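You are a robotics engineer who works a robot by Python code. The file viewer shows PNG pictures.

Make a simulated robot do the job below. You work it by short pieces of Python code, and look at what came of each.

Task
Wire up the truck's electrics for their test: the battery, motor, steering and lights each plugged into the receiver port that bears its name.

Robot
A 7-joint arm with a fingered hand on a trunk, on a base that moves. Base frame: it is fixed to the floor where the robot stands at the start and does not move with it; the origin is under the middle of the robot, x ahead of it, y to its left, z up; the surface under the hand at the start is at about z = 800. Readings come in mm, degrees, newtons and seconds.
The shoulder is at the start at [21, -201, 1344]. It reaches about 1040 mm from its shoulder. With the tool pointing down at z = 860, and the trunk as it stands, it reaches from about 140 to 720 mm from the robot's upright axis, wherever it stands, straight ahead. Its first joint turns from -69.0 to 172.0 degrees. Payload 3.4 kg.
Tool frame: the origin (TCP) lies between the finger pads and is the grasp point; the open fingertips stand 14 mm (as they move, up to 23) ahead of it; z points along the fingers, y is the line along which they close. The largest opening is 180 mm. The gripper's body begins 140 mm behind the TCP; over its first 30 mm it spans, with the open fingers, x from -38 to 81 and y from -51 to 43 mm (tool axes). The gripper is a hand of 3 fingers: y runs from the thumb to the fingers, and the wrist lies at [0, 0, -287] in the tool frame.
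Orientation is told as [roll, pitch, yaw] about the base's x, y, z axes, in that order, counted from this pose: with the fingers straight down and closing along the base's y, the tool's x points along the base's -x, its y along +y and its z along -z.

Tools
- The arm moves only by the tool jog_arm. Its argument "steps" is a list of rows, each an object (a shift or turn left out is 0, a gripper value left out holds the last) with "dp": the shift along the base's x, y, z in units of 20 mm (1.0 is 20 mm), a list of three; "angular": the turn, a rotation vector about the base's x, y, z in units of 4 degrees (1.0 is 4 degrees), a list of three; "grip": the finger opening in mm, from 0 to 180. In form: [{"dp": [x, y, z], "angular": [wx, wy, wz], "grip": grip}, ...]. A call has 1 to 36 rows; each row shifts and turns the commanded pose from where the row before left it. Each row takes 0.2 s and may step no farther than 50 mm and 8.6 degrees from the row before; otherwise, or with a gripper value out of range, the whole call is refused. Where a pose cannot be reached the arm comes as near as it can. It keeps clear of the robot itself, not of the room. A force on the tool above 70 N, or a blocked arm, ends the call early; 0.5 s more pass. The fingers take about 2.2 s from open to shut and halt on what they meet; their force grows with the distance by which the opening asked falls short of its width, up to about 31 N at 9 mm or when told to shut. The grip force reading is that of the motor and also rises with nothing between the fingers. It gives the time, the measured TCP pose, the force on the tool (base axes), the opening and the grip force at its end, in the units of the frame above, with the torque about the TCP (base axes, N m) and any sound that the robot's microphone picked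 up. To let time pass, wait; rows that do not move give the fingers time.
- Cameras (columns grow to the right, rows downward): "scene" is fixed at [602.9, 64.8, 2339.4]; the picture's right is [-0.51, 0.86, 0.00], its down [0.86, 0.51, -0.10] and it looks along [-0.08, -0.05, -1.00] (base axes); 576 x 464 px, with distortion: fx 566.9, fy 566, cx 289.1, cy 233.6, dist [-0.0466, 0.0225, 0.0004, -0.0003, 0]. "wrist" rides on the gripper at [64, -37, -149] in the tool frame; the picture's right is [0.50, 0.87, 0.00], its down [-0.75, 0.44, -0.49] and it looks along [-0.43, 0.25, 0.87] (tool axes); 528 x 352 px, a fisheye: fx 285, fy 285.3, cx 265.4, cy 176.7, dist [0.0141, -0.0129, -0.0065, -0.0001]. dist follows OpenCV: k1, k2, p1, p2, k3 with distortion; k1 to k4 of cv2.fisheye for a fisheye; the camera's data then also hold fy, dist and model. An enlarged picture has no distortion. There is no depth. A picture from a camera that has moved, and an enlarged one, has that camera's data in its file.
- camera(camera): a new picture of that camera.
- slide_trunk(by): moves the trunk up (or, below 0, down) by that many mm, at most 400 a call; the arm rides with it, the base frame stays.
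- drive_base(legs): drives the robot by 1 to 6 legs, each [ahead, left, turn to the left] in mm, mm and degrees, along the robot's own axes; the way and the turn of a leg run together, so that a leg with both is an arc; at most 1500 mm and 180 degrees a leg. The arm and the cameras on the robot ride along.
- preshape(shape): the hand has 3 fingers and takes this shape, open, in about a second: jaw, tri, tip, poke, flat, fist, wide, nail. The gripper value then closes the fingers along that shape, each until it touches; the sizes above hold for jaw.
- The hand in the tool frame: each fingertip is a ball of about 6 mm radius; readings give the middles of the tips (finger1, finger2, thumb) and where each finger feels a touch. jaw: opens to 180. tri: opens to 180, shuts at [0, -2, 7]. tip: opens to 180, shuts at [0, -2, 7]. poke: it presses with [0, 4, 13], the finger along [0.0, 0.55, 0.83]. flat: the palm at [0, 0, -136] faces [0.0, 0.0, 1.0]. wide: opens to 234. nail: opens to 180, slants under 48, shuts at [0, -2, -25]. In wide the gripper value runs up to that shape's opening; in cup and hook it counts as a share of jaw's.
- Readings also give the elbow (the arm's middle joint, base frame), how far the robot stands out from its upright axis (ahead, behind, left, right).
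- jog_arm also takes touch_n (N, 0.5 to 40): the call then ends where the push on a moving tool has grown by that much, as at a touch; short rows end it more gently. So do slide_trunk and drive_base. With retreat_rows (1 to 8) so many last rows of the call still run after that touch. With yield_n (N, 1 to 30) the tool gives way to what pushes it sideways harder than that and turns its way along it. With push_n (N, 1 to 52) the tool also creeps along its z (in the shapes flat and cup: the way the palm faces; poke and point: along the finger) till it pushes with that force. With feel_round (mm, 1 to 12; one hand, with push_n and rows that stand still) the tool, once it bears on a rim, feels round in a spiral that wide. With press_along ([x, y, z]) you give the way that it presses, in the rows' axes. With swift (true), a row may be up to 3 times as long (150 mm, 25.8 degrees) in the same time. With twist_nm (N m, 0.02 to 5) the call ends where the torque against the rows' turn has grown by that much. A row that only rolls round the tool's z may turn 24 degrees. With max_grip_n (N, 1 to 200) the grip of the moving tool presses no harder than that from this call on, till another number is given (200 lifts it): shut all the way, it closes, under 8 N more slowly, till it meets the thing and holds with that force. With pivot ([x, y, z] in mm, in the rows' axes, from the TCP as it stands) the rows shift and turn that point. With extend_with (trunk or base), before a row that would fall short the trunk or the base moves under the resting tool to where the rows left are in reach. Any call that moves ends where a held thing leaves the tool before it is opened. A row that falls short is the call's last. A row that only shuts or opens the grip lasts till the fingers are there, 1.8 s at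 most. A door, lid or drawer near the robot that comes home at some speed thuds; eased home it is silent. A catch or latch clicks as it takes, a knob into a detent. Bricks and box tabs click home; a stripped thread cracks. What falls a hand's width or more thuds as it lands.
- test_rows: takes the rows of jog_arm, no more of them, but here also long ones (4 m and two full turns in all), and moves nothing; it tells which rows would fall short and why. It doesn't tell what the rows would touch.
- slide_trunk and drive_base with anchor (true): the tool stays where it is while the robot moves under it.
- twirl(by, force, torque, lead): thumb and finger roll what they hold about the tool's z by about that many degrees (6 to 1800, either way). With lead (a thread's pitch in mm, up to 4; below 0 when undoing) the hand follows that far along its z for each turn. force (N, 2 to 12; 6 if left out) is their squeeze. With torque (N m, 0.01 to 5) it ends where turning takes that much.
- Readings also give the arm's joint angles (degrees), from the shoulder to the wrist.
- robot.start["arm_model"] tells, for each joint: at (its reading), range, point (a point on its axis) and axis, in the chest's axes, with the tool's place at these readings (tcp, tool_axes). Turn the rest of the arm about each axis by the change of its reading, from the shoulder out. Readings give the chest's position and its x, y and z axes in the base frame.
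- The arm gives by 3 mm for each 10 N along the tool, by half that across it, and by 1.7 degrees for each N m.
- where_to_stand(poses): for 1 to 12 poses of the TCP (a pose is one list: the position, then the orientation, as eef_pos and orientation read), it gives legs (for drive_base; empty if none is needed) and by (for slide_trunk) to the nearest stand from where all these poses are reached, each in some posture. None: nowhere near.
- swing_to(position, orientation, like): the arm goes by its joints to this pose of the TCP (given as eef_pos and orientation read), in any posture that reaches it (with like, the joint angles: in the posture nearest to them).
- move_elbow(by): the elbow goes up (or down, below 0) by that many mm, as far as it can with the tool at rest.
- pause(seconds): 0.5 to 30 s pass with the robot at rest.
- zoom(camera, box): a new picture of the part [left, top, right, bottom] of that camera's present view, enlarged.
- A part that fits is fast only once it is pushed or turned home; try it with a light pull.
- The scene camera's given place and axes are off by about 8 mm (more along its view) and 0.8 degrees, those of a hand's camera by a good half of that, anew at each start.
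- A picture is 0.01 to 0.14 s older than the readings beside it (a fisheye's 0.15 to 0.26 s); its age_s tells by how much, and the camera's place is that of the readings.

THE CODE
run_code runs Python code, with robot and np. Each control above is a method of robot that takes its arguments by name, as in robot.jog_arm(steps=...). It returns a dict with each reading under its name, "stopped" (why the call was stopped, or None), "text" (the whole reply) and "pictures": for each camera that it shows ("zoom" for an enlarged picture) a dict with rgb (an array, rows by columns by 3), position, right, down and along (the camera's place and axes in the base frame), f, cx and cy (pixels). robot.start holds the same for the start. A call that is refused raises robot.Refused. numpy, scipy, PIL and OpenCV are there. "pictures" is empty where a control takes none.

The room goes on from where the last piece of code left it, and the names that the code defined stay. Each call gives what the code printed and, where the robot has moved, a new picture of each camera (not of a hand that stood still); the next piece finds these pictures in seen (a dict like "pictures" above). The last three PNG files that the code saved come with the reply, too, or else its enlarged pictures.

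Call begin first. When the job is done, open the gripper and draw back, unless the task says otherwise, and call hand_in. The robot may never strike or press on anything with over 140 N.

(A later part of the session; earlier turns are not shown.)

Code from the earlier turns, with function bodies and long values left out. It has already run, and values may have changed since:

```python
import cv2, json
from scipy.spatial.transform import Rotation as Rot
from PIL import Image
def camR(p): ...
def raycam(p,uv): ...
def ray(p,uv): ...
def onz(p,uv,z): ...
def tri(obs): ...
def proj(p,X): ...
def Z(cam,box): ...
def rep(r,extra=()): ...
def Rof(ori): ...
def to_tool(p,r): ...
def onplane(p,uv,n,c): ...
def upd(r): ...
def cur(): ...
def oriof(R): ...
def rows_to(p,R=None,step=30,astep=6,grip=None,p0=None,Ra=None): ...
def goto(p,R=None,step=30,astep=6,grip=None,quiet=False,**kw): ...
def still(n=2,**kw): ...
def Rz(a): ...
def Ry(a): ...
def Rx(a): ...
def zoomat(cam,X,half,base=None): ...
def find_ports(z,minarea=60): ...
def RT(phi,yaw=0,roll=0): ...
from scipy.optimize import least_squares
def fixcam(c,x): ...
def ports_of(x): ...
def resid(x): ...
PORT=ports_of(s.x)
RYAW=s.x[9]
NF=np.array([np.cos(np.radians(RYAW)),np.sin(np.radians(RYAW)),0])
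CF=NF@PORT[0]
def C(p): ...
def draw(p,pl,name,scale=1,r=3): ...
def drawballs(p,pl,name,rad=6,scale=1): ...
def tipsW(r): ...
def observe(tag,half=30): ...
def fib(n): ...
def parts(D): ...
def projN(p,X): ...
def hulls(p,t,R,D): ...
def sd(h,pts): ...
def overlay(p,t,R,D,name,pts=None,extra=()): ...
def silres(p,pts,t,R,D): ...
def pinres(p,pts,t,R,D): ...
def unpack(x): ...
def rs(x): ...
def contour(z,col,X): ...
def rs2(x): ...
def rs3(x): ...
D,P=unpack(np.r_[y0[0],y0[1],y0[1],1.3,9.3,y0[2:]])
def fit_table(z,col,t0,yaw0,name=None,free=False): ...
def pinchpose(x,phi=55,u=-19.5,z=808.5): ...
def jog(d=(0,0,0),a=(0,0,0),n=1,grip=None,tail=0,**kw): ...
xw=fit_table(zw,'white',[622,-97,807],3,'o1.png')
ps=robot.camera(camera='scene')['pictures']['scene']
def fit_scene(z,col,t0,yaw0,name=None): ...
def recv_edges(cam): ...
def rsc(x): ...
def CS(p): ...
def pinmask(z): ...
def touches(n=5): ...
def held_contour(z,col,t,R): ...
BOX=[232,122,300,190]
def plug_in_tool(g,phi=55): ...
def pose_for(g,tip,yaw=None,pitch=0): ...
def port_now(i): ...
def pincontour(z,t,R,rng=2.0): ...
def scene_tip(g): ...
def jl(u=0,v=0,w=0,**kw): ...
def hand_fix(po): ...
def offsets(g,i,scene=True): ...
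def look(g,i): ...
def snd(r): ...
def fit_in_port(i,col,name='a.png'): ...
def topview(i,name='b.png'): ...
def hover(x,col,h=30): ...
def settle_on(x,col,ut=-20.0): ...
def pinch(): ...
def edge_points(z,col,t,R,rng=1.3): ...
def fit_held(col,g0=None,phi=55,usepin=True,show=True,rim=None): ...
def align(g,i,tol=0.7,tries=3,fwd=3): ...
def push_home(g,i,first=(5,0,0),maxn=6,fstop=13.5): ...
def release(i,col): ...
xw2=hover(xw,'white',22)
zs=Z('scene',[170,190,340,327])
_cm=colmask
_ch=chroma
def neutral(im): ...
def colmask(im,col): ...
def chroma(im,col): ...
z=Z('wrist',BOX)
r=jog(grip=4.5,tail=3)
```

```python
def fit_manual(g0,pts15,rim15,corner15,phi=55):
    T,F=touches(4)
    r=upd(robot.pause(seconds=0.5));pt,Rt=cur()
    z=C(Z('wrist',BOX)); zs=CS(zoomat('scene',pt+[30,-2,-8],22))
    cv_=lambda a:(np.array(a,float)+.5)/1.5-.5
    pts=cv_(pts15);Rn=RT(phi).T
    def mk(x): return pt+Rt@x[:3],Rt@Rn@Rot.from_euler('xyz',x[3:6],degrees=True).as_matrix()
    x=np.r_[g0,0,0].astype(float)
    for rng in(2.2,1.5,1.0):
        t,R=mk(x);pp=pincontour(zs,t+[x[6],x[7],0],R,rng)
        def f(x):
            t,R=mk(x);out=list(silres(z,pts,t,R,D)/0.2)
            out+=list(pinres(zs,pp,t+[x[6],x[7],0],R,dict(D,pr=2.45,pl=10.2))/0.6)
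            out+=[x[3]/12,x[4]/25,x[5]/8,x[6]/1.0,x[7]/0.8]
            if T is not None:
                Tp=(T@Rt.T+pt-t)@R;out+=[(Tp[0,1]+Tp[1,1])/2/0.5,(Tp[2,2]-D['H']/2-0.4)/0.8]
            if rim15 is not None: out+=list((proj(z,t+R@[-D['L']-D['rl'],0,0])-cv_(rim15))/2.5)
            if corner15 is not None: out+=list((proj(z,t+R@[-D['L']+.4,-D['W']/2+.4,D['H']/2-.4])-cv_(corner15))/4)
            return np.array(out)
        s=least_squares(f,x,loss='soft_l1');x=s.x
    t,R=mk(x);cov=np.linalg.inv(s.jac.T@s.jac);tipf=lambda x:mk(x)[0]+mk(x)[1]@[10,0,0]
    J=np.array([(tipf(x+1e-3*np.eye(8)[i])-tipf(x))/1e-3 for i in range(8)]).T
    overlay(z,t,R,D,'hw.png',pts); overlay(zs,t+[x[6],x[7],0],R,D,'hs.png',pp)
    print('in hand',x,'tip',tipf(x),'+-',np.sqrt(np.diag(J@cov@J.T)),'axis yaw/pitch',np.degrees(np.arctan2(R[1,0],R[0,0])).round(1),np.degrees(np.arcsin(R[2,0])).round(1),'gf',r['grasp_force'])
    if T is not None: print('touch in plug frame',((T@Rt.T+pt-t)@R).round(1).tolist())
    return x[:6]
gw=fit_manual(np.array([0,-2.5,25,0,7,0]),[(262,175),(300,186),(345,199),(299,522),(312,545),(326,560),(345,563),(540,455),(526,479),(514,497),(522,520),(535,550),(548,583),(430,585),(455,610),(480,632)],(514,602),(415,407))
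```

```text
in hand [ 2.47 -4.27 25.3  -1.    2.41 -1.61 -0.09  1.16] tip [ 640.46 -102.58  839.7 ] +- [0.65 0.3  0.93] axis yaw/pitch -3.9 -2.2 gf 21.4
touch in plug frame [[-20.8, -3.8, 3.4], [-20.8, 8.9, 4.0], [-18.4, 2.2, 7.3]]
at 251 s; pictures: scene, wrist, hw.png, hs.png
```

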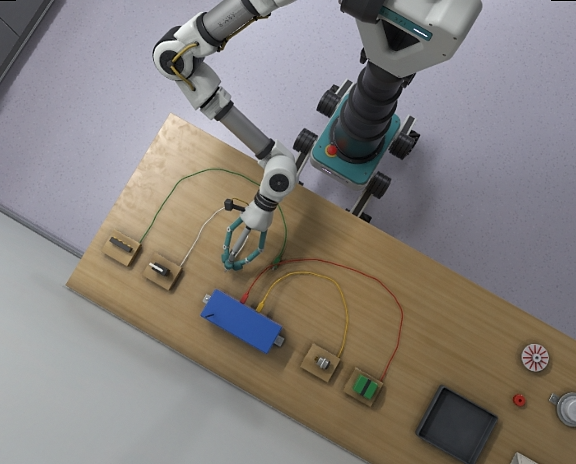

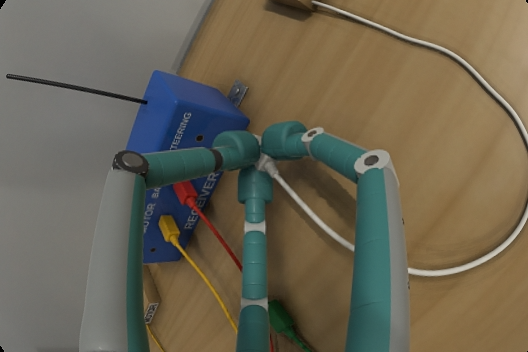

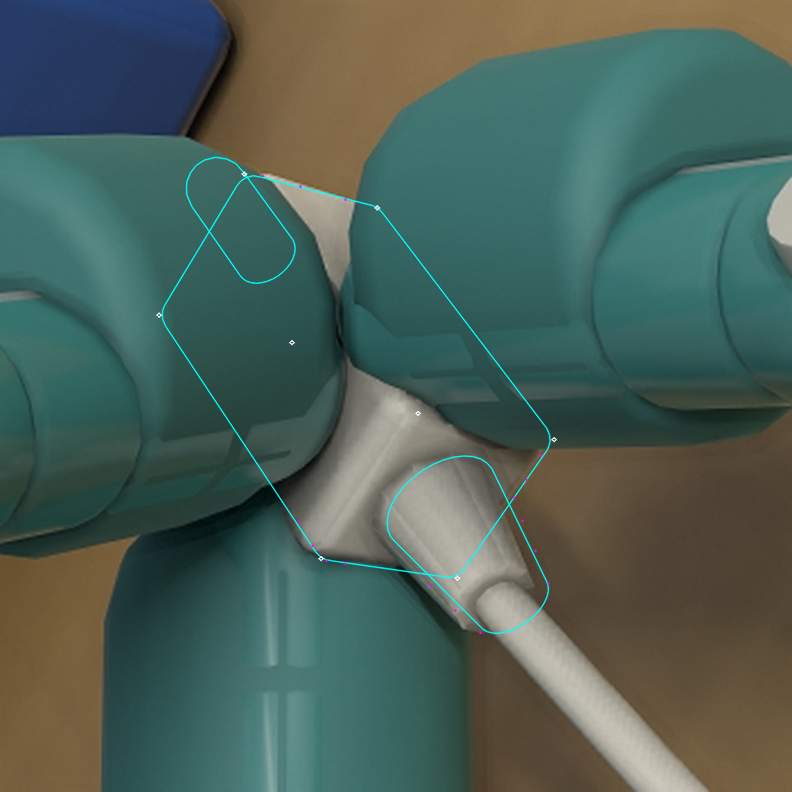

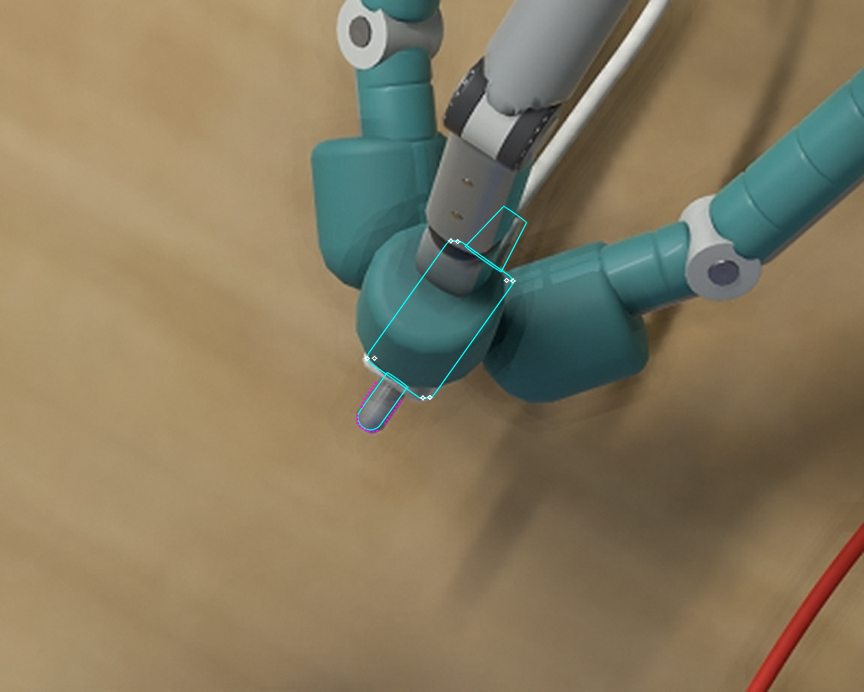

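```python
gw=np.array([0.5,-2.5,25,-2,6,-1.])
p,R,a=pose_for(gw,PORT[0]-NF*10);print(p,a)
r=goto([625,-80,860],R,step=8,astep=2,quiet=True)
r=goto(p,R,step=6)
r=upd(robot.pause(seconds=4));rep(r,['touch'])
z=Z('wrist',BOX);im=cv2.resize(z['rgb'],None,fx=1.5,fy=1.5,interpolation=cv2.INTER_CUBIC)
im=np.clip(im.astype(float)*1.35,0,255).astype(np.uint8)
Image.fromarray(im).save('a.png')
tw,ts=scene_tip(gw);print((tw-PORT[0])@Rz(RYAW),(ts-PORT[0])@Rz(RYAW))
```

```text
[644.2  -68.64 853.92] [61.    2.69]
t 253.8 pos [644.3, -69.0, 855.2] ori [-60.9, -0.1, 92.4] F [0.3, 0.1, 0.4] T [-0.02, 0.0, 0.0] w 10.9 gf 22.8 stop None
t 257.8 pos [644.1, -68.7, 855.0] ori [-60.9, -0.1, 92.4] F [-0.3, -0.8, -0.6] T [-0.01, -0.01, 0.01] w 10.3 gf 20.8 stop None
   touch [[7.2, 3.7, 6.1], [-6.6, 3.9, 5.7], [-0.5, -1.4, 7.2]]
[-10.12  -0.2    1.02] [-10.7    1.32   1.02]
at 258 s; pictures: scene, wrist, a.png, hs.png
```

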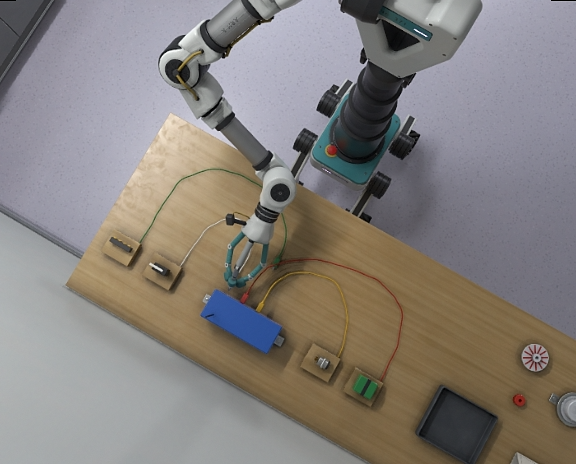

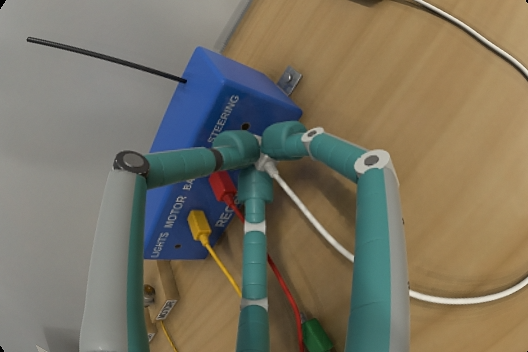

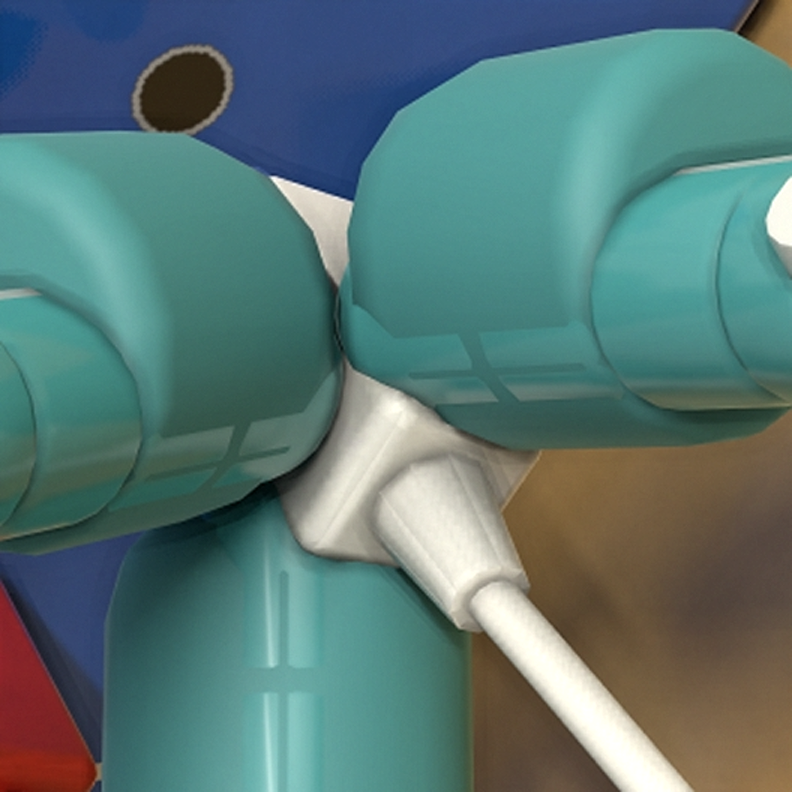

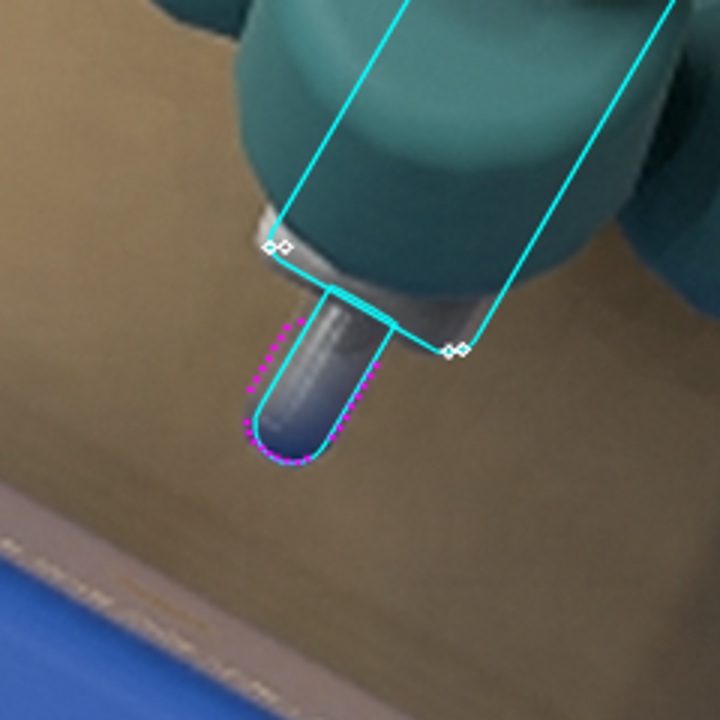

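```python
gw=fit_manual(gw,[(280,177),(315,188),(348,200),(281,506),(295,535),(308,553),(325,559),(538,457),(521,482),(505,505),(506,525),(517,555),(526,579),(412,580),(435,605),(456,626)],(491,596),(400,406))
Image.open('hw.png').save('a.png')
ow,os_=offsets(gw,0)
```

```text
in hand [-0.57 -1.38 22.51 -2.1   8.29 -1.89  1.82  0.37] tip [674.39 -67.17 844.84] +- [0.66 0.33 0.75] axis yaw/pitch 0.5 -2.4 gf 18.6
touch in plug frame [[-16.5, -7.6, 2.4], [-17.3, 6.1, 3.0], [-14.0, -1.3, 6.4]]
port offsets {3: [-0.08, 2.67, -1.53]}
fix [ 1.15 -0.63  0.37  0.03 -0.02 -0.12] tip-port wrist [-11.72  -0.05   1.23]  scene [-10.71   1.08]
at 261 s; pictures: scene, wrist, hw.png, a.png, hs.png
```

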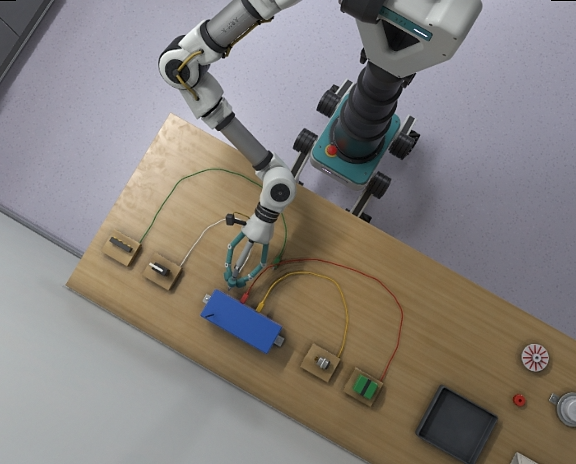

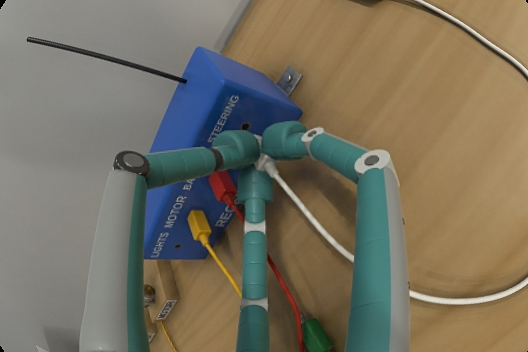

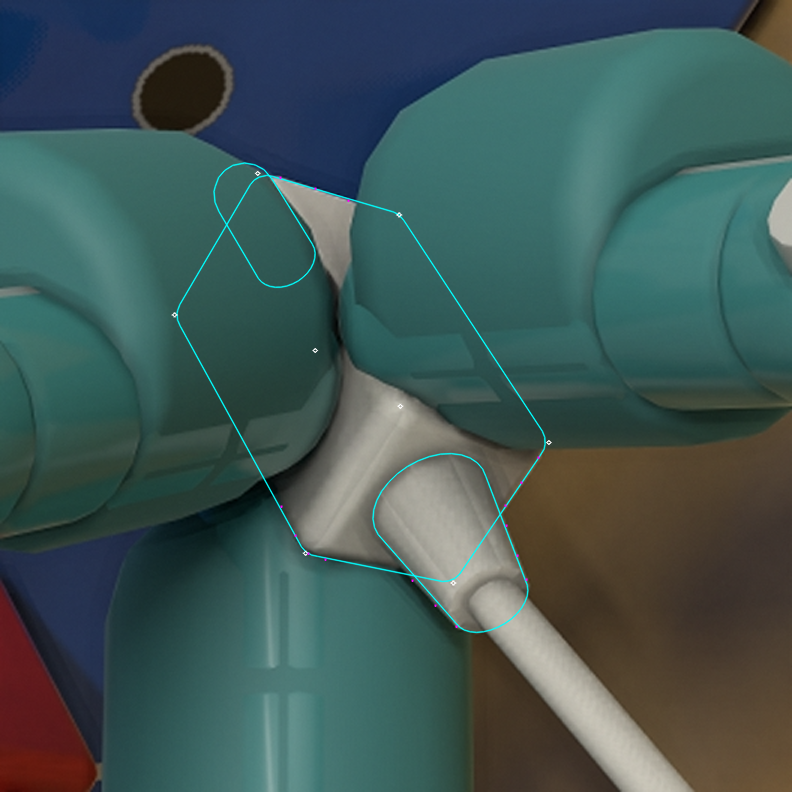

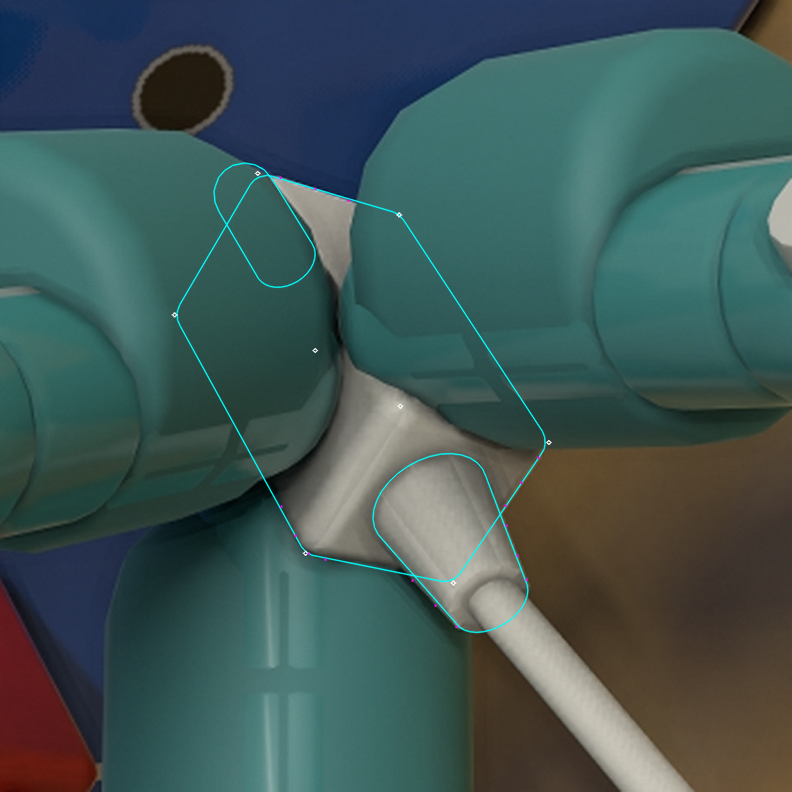

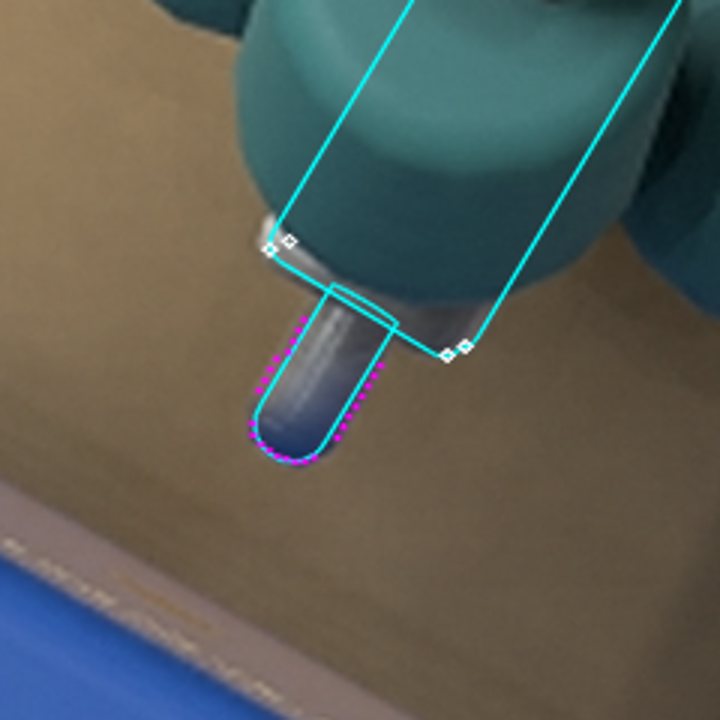

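```python
po=port_now(0);z=C(Z('wrist',BOX));uv=(np.array([183.2,90.3])+.5)/1.5-.5
po[0]=(onplane(z,uv,NF,CF)-PORT[0],z,uv);print(po[0][0])
dx=hand_fix(po);pt,Rt=cur();tp,Rp=plug_in_tool(gw)
ow=(pt+dx[:3]+Rot.from_rotvec(dx[3:],degrees=True).as_matrix()@Rt@(tp+Rp@[10,0,0])-PORT[0])@Rz(RYAW);print(dx,ow)
lat=(ow[1]+os_[1])/2
r=jl(6,-lat,-ow[2]+0.2,n=3,tail=1);r=upd(robot.pause(seconds=0.5));rep(r)
ow,os_=offsets(gw,0)
lat=(ow[1]+os_[1])/2
p_before=cur()[0]
if abs(lat)>0.9 or abs(ow[2])>0.9: r=jl(0,-lat*0.6,-ow[2]*0.6,tail=1)
r=jl(12,n=16,touch_n=4);rep(r)
r=upd(robot.pause(seconds=0.5));rep(r,['mean force'])
print('went',(np.array(r['eef_pos'])-p_before)@Rz(RYAW))
ow=look(gw,0)
```

```text
port offsets {3: [-0.08, 2.68, -1.52]}
[-0.04  1.32 -1.18]
[ 1.09 -0.73  0.37  0.04 -0.02 -0.12] [-11.79  -0.14   1.23]
t 262.9 pos [650.8, -67.0, 854.5] ori [-60.9, -0.1, 92.4] F [0.7, -0.5, -0.2] T [0.01, 0.0, 0.01] w 10.1 gf 18.2 stop None
port offsets {3: [-0.06, 2.06, -0.81]}
fix [ 0.85 -0.57  0.04 -0.   -0.01 -0.09] tip-port wrist [-5.28  1.54  0.4 ]  scene [-3.96  0.63]
t 266.9 pos [658.7, -69.0, 854.0] ori [-60.9, -0.2, 92.4] F [-1.7, -0.1, 0.5] T [0.02, 0.0, 0.01] w 11.2 gf 24.0 stop stopped in row 15: the force on the tool changed by as much as was asked; the commanded pose now lies on the row's line, as far along as the tool got
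t 267.4 pos [658.6, -69.1, 853.9] ori [-60.9, -0.1, 92.4] F [-1.8, -0.5, 0.8] T [0.02, -0.05, 0.02] w 10.6 gf 22.9 stop None
   mean force [-1.93, 0.26, 0.73]
went [ 7.73 -2.33 -0.6 ]
port offsets {3: [-0.03, 1.14, -0.86]}
fix [ 0.51 -0.17  0.31  0.03 -0.01 -0.05] tip-port wrist [ 2.13 -0.36  0.06]  scene [ 2.13 -0.36]
at 267 s; pictures: scene, wrist, hs.png, a.png, b.png
```

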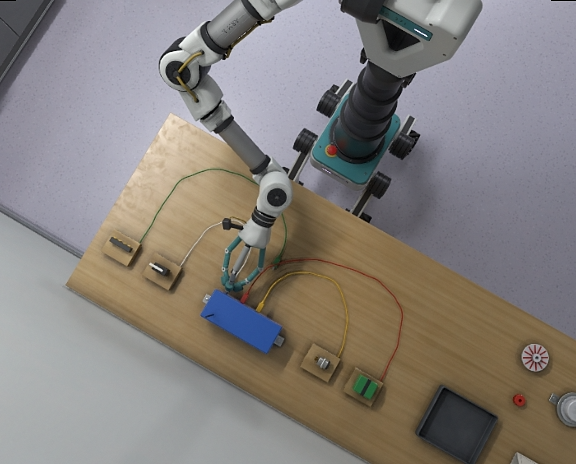

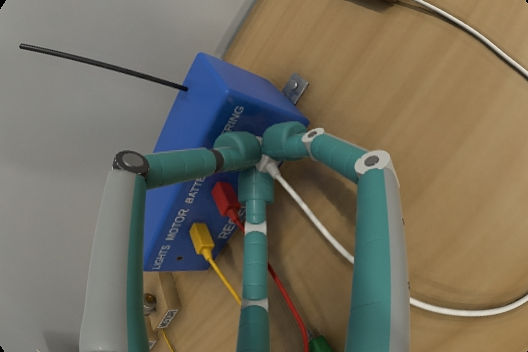

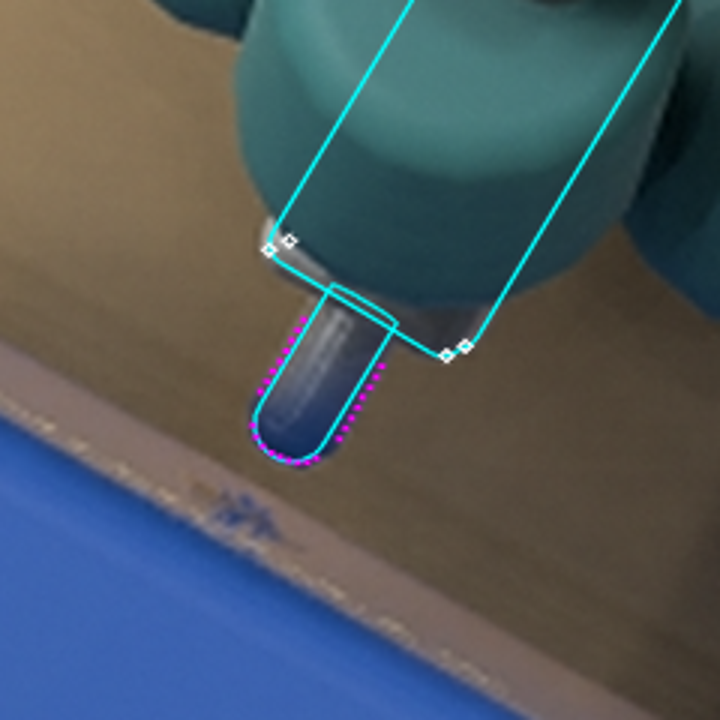

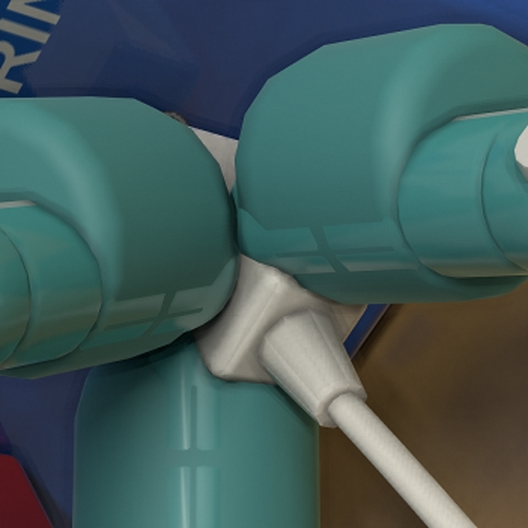

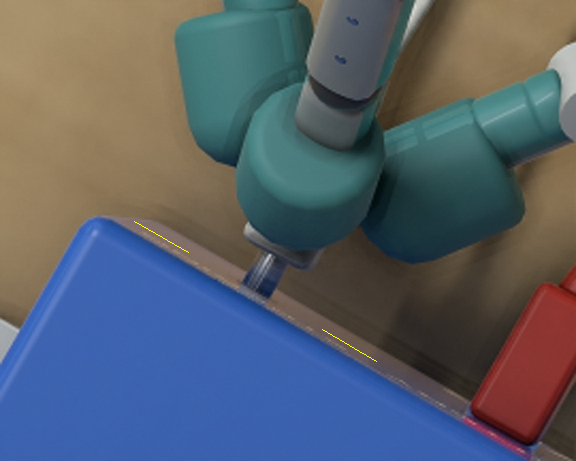

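```python
def snd(r): return [l for l in r['text'].split('\n') if 'heard' in l]
def push_home(g,i,first=(5,0,0),maxn=8,fstop=14.5):
    r=jl(*first,n=7,tail=2,touch_n=12);print(snd(r));rep(r,['mean force'])
    for k in range(maxn):
        F=np.array(r.get('mean force') or r['ft_force'])
        if F[0]<-fstop and k>1: break
        r=jl(1.8,np.clip(F[1]*0.25,-.6,.6),np.clip(F[2]*0.2,-.6,.6),n=3,tail=3,touch_n=12)
        print(snd(r),r['eef_pos'],r.get('mean force'),r['width'],r['grasp_force'],r['stopped'],r.get('touch'))
    r=upd(robot.pause(seconds=0.5));return look(g,i)
ow=push_home(gw,0,first=(5,0.2,0.2))
```

```text
[]
t 269.7 pos [658.4, -69.3, 853.9] ori [-60.7, -0.2, 92.4] F [-7.5, 0.0, 1.0] T [0.0, 0.01, 0.04] w 11.7 gf 23.5 stop None
   mean force [-7.03, -0.4, 1.07]
[] [660.4, -69.1, 853.4] [-8.16, -0.33, 1.25] 11.4 23.6 None [[5.9, 3.7, 7.1], [-6.5, 5.2, 6.4], [-0.1, -0.8, 5.8]]
[] [660.6, -69.7, 852.5] [-9.95, -0.77, 1.62] 12.0 24.8 None [[5.7, 4.1, 6.3], [-6.9, 4.0, 6.1], [0.4, 0.0, 5.8]]
[] [664.2, -69.0, 853.7] [-8.46, -0.47, 1.52] 11.8 25.0 None [[6.1, 4.0, 6.1], [-5.8, 5.3, 5.6], [-1.0, 0.0, 5.3]]
['heard: snap'] [664.5, -69.4, 854.3] [-8.7, -0.55, 1.85] 11.7 25.1 None [[5.9, 4.3, 5.5], [-7.7, 4.6, 5.6], [-0.5, -0.4, 6.7]]
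[] [664.7, -69.3, 854.6] [-10.48, -0.54, 1.46] 11.0 22.8 None [[6.3, 4.4, 5.0], [-6.4, 4.6, 6.1], [-0.4, -0.2, 5.8]]
[] [666.1, -68.0, 855.0] [-12.53, -0.17, 3.25] 11.5 25.1 None [[5.1, 4.6, 6.2], [-7.0, 5.5, 5.8], [0.7, -0.2, 5.8]]
[] [667.0, -69.3, 855.9] [-15.1, -0.84, 1.86] 11.2 24.0 None [[5.7, 4.8, 5.8], [-6.4, 6.2, 5.4], [-0.3, 0.9, 6.4]]
port offsets {3: [-0.01, 0.26, 0.32]}
fix [ 0.03 -0.18 -0.3  -0.03  0.   -0.  ] tip-port wrist [ 9.98 -0.72  1.2 ]  scene [ 9.98 -0.72]
at 283 s; pictures: scene, wrist, a.png, b.png
```

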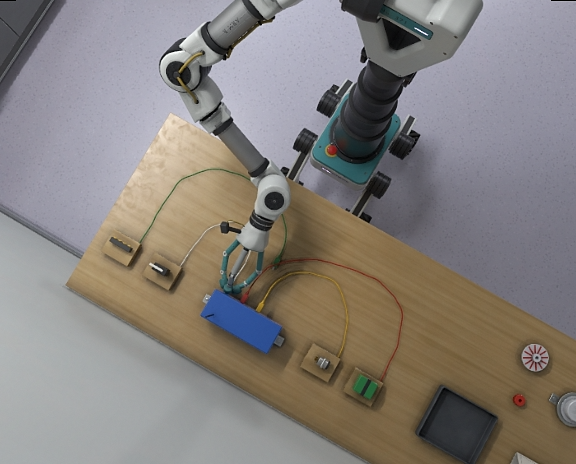

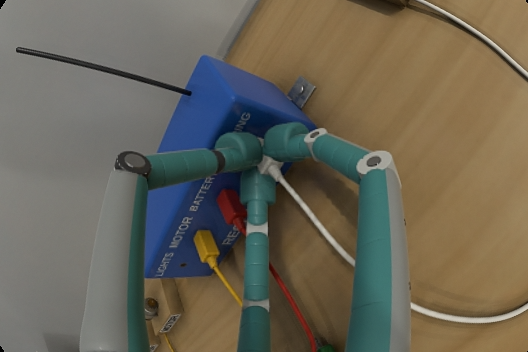

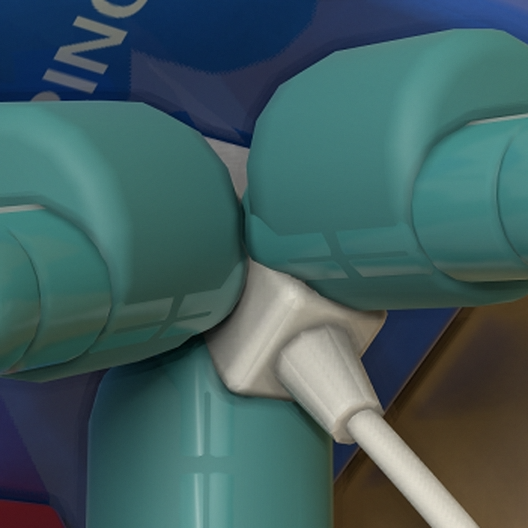

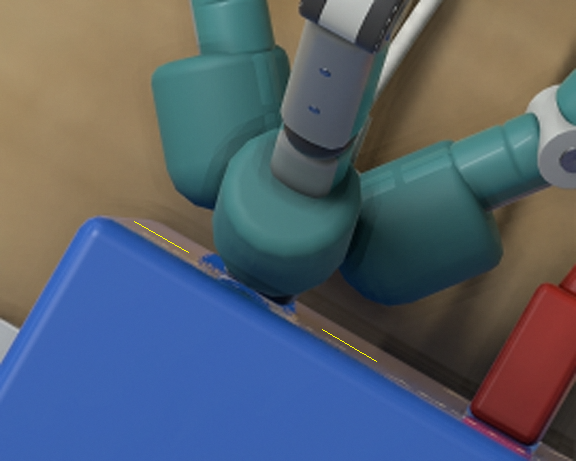

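```python
release(0,'white')
zs=Z('scene',[235,225,315,289]);Image.fromarray(zs['rgb']).save('c.png')
```

```text
t 288.8 pos [664.9, -68.7, 855.0] ori [-60.8, -0.2, 92.4] F [-2.0, 2.1, -0.9] T [0.0, 0.06, 0.01] w 11.7 gf 24.2 stop None
   mean force [-2.25, 1.29, -0.77]
t 290.9 pos [665.4, -68.9, 855.3] ori [-60.9, -0.2, 92.3] F [-2.5, 0.0, -0.9] T [-0.01, -0.02, -0.03] w 23.7 gf 0.0 stop None
   touch [None, None, [3.3, -18.8, 14.5]]
   mean force [-1.76, 0.42, -0.6]
[]
[]
t 294.0 pos [622.7, -71.3, 895.9] ori [-60.8, -0.1, 92.3] F [-0.9, 0.3, -0.1] T [0.01, -0.02, -0.01] w 67.9 gf 0.1 stop None
port offsets {3: [-0.03, 0.99, -1.45]}
white seat (u,v,w,roll,pitch,yaw) [ 0.48  0.48  0.44 -5.31 -3.64 -2.17] 312
at 295 s; pictures: scene, wrist, a.png, b.png, c.png
```

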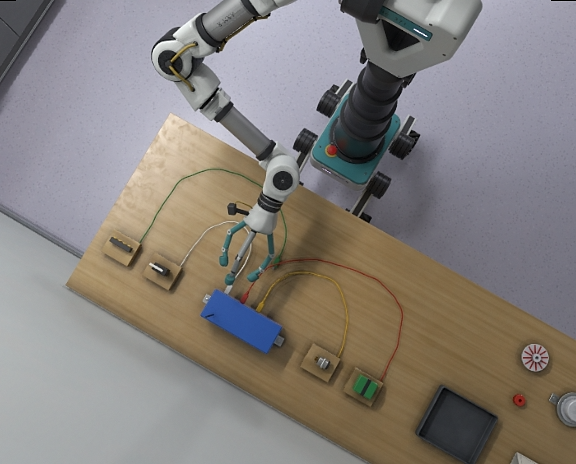

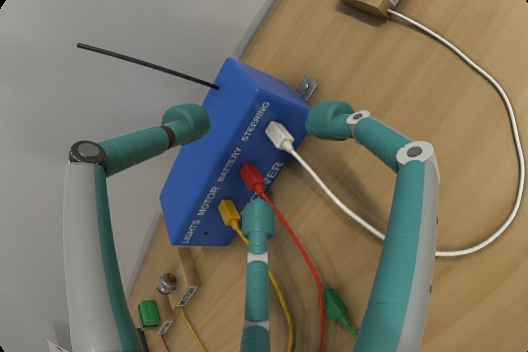

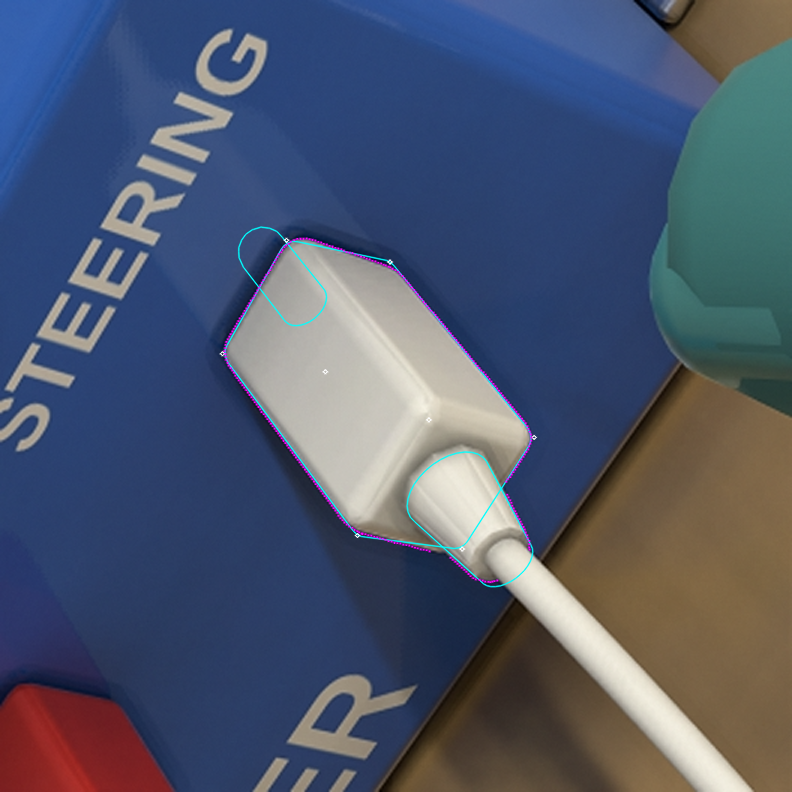

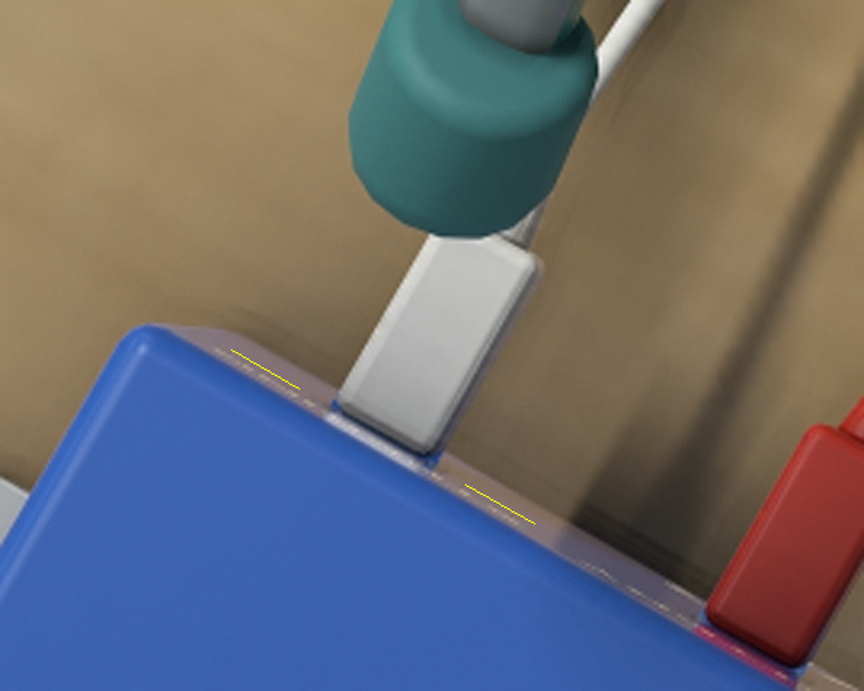

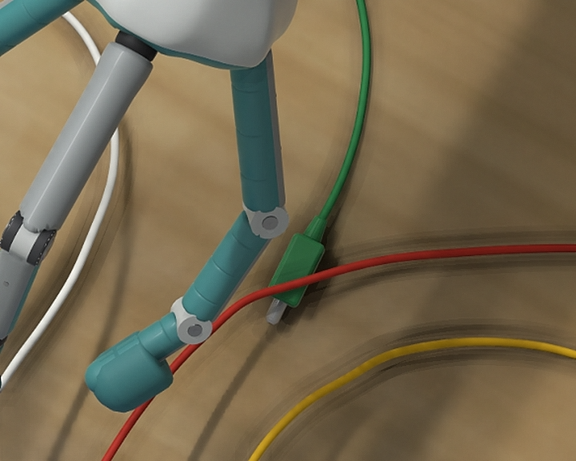

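```python
xg=np.array([557.4,2.0,5.2])
p,R=pinchpose(xg,u=-31);print(p)
r=jog(grip=20)
r=goto([p[0],p[1],890],R,quiet=True)
r=goto(p+[0,0,18],R,step=12,quiet=True)
r=upd(robot.pause(seconds=0.6));rep(r,['elbow','joint angles']);print(tipsW(r))
pw=robot.camera(camera='wrist')['pictures']['wrist']
z=C(zoomat('wrist',[535,2,807],60,C(pw)))
tp=tipsW(r)-[0,0,18]
overlay(z,np.r_[xg[:2],807],Rz(xg[2]),D,'a.png',extra=list(tp[:2]))
zs=CS(zoomat('scene',[535,10,807],28,CS(ps)));overlay(zs,np.r_[xg[:2],807],Rz(xg[2]),D,'b.png',extra=list(tp[:2]))
print(robot.test_rows(steps=[{'dp':[-2.5,0,-0.9]}])['text'][:200])
```

```text
[524.93  -0.96 818.41]
t 299.6 pos [524.1, -2.2, 835.7] ori [-54.9, -0.4, 95.4] F [0.1, 0.2, 0.7] T [-0.04, 0.01, -0.02] w 18.5 gf 0.1 stop None
   elbow [259.4, -370.5, 1091.6]
   joint angles [45.0, 30.5, -107.4, 108.6, -20.0, -78.2, -74.5]
[[526.6  -16.46 825.75]
 [524.65  11.99 824.57]
 [539.65  -0.49 844.39]]
every row is in reach
fingertips at the last pose, as now bent (base frame): [[477.0, -15.0, 807.0], [476.0, 13.0, 807.0], [491.0, 1.0, 826.0]]
at 300 s; pictures: scene, wrist, a.png, b.png
```

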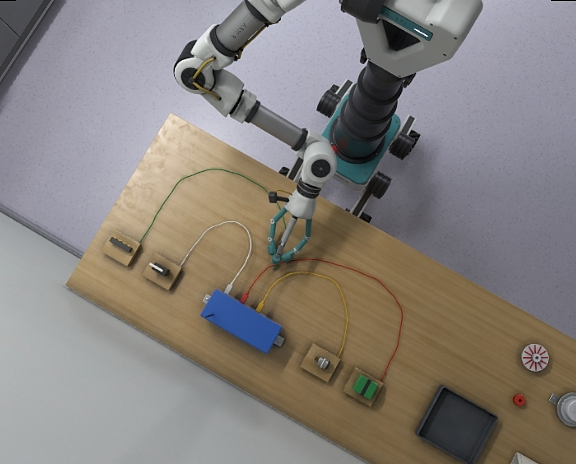

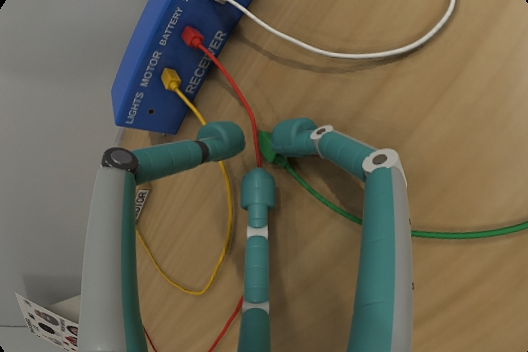

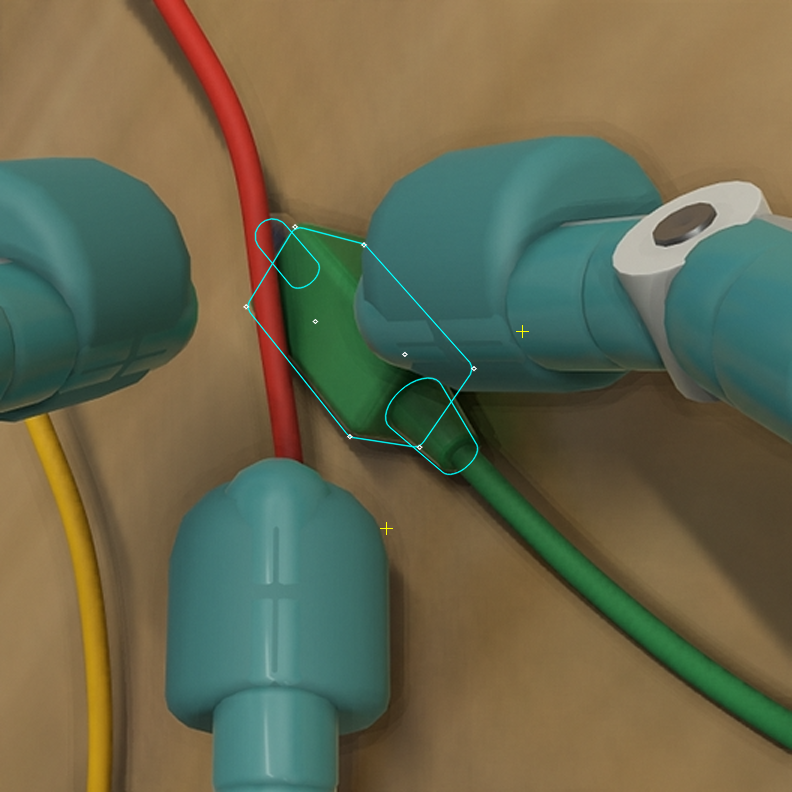

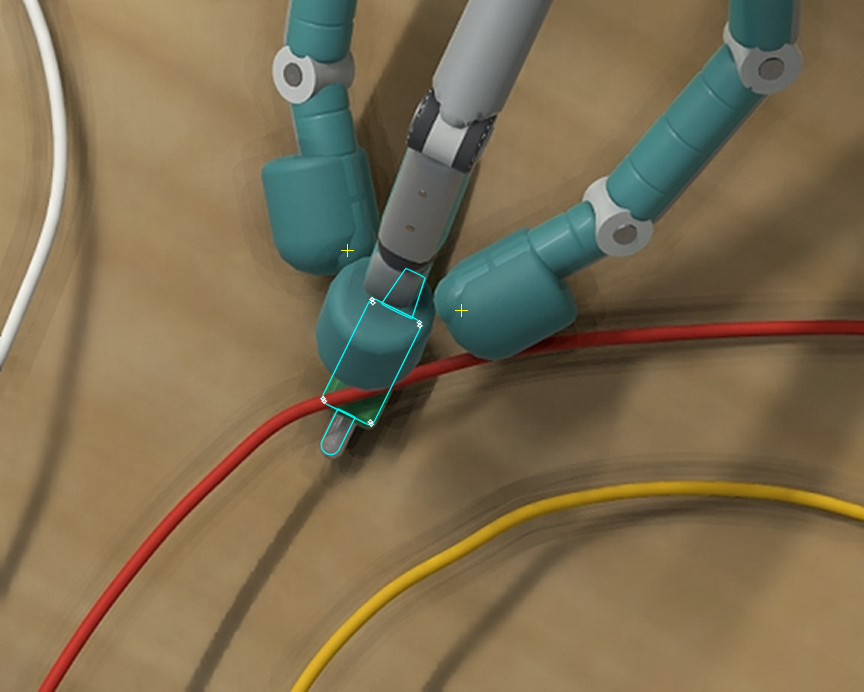

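```python
r=jog([0.3,1.0,-8],n=2)
r=jog([0,0,-14],n=14,touch_n=2.0);rep(r,['touch'])
for g in(13,8,3):
    r=jog(grip=g,tail=2,max_grip_n=8);rep(r,['touch'])
    if r['grasp_force']>4: break
z=Z('wrist',[215,105,315,205]);Image.fromarray(z['rgb']).save('a.png')
r=jog([-12,-1,1.5],n=4,tail=1);rep(r,['touch'])
z=Z('wrist',[215,105,315,205]);Image.fromarray(z['rgb']).save('b.png')
```

```text
t 303.8 pos [524.1, -0.2, 817.1] ori [-54.9, -0.4, 95.4] F [0.4, -0.2, 2.3] T [-0.02, -0.02, 0.01] w 19.9 gf 0.0 stop stopped in row 14: the force on the tool changed by as much as was asked; the commanded pose now lies on the row's line, as far along as the tool got
   touch [[20.8, 16.0, 6.6], [-21.1, 16.0, 6.3], None]
t 305.1 pos [524.0, -0.1, 816.7] ori [-54.9, -0.4, 95.4] F [0.5, -0.3, 0.5] T [0.01, -0.03, 0.0] w 14.1 gf 0.2 stop None
   touch None
t 306.5 pos [524.1, -0.3, 816.6] ori [-54.9, -0.4, 95.4] F [-0.6, -0.3, 0.0] T [0.04, -0.01, 0.01] w 6.8 gf 0.1 stop None
   touch None
t 308.1 pos [523.7, -0.2, 817.2] ori [-54.9, -0.4, 95.4] F [-1.3, 0.0, 1.2] T [-0.01, 0.01, -0.02] w 0.1 gf 8.5 stop None
   touch None
t 309.3 pos [512.9, -0.9, 818.4] ori [-54.9, -0.4, 95.4] F [-0.1, -0.2, -0.7] T [0.01, 0.02, 0.01] w 0.1 gf 7.7 stop None
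   touch None
at 309 s; pictures: scene, wrist, a.png, b.png
```

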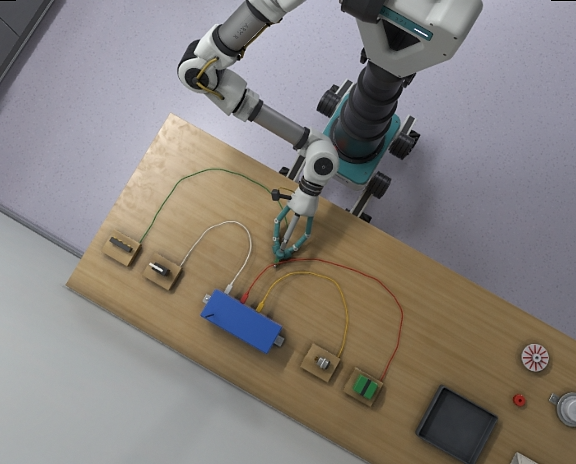

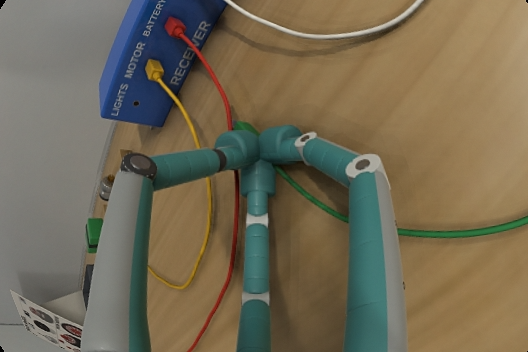

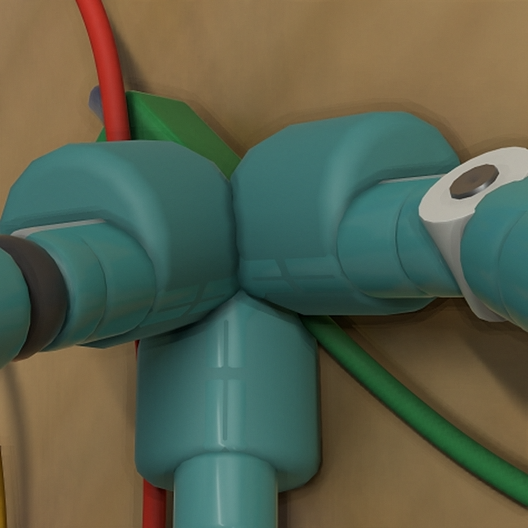

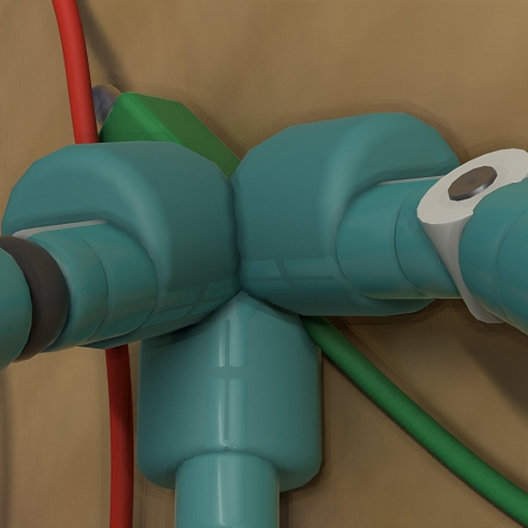

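```python
r=jog([-18,-1.5,0],n=6,tail=1);rep(r,['touch'])
z=Z('wrist',[215,105,315,205]);Image.fromarray(z['rgb']).save('a.png')
r=jog([-14,-1,0],n=5,tail=1);rep(r,['touch'])
z=Z('wrist',[215,105,315,205]);Image.fromarray(z['rgb']).save('b.png')
zs=CS(zoomat('scene',[515,10,807],30,CS(ps)));Image.fromarray(zs['rgb']).save('c.png')
```

```text
t 311.0 pos [495.8, -1.0, 818.4] ori [-54.9, -0.4, 95.4] F [-0.5, -0.2, -1.0] T [-0.03, -0.02, 0.0] w 0.1 gf 8.1 stop None
   touch None
t 312.5 pos [481.2, -4.0, 819.3] ori [-54.9, -0.4, 95.4] F [-0.1, -0.5, 0.5] T [-0.03, 0.0, -0.01] w 0.1 gf 8.1 stop None
   touch None
at 312 s; pictures: scene, wrist, a.png, b.png, c.png
```

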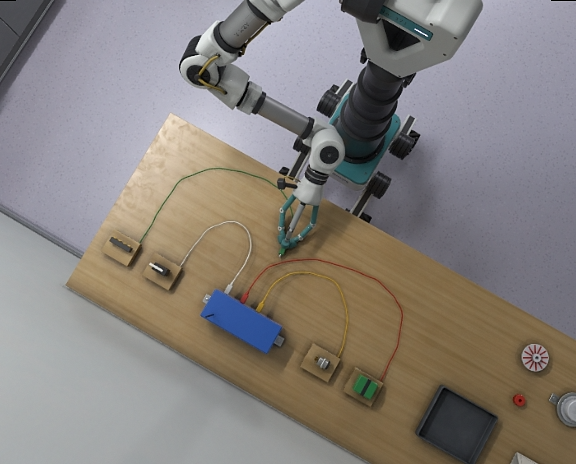

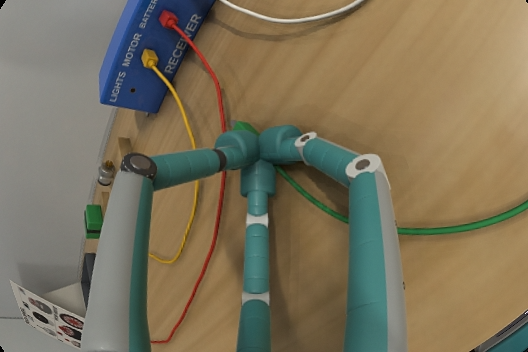

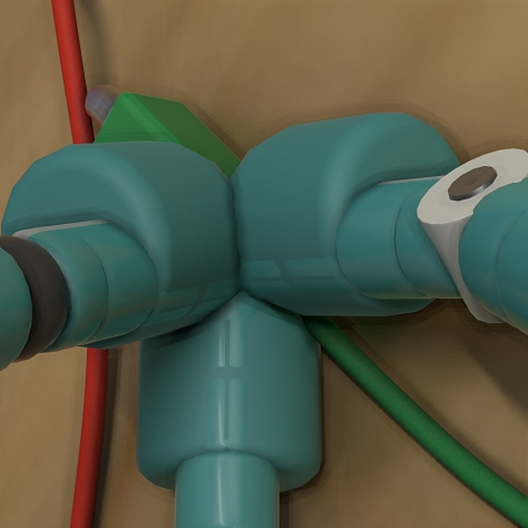

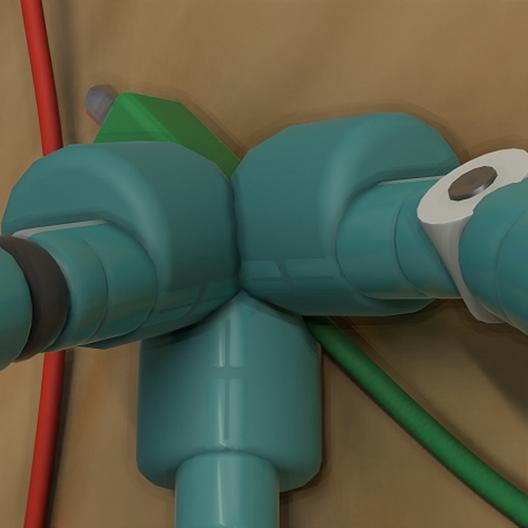

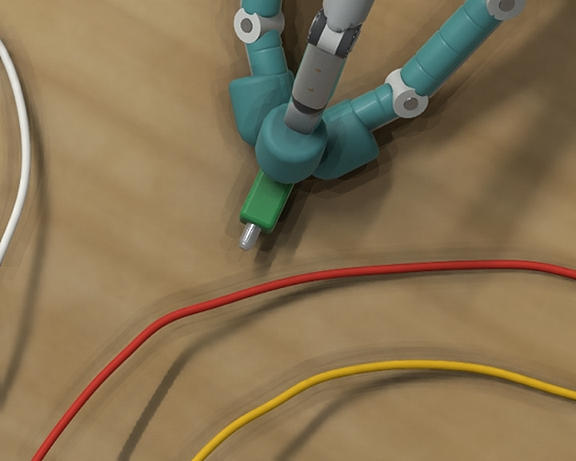

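```python
r=jog([0,0,-1.5],tail=1)
r=jog(grip=17,tail=2,max_grip_n=25);rep(r,['touch']);print(snd(r))
r=jog([0,0,22],n=3);r=jog([10,0,0],grip=28,tail=2)
r=upd(robot.pause(seconds=0.6));rep(r,['elbow','joint angles'])
pw=robot.camera(camera='wrist')['pictures']['wrist']
z=zoomat('wrist',[502,-2,807],45,C(pw))
xg2=fit_table(z,'green',[514,-1,807],5,'o1.png')
```

```text
t 314.3 pos [481.5, -1.9, 819.0] ori [-54.9, -0.4, 95.4] F [-0.1, 0.9, 0.9] T [0.0, 0.01, 0.02] w 15.3 gf 0.0 stop None
   touch None
[]
t 316.8 pos [491.2, -2.0, 840.0] ori [-54.9, -0.4, 95.4] F [-0.6, 0.8, 0.5] T [-0.01, 0.0, 0.01] w 27.0 gf 0.1 stop None
   elbow [244.8, -374.6, 1082.6]
   joint angles [42.2, 31.2, -107.7, 112.2, -22.9, -81.8, -75.2]
green fit [520.53  -0.07   7.05] med 0.05 120
at 317 s; pictures: scene, wrist, o1.png
```

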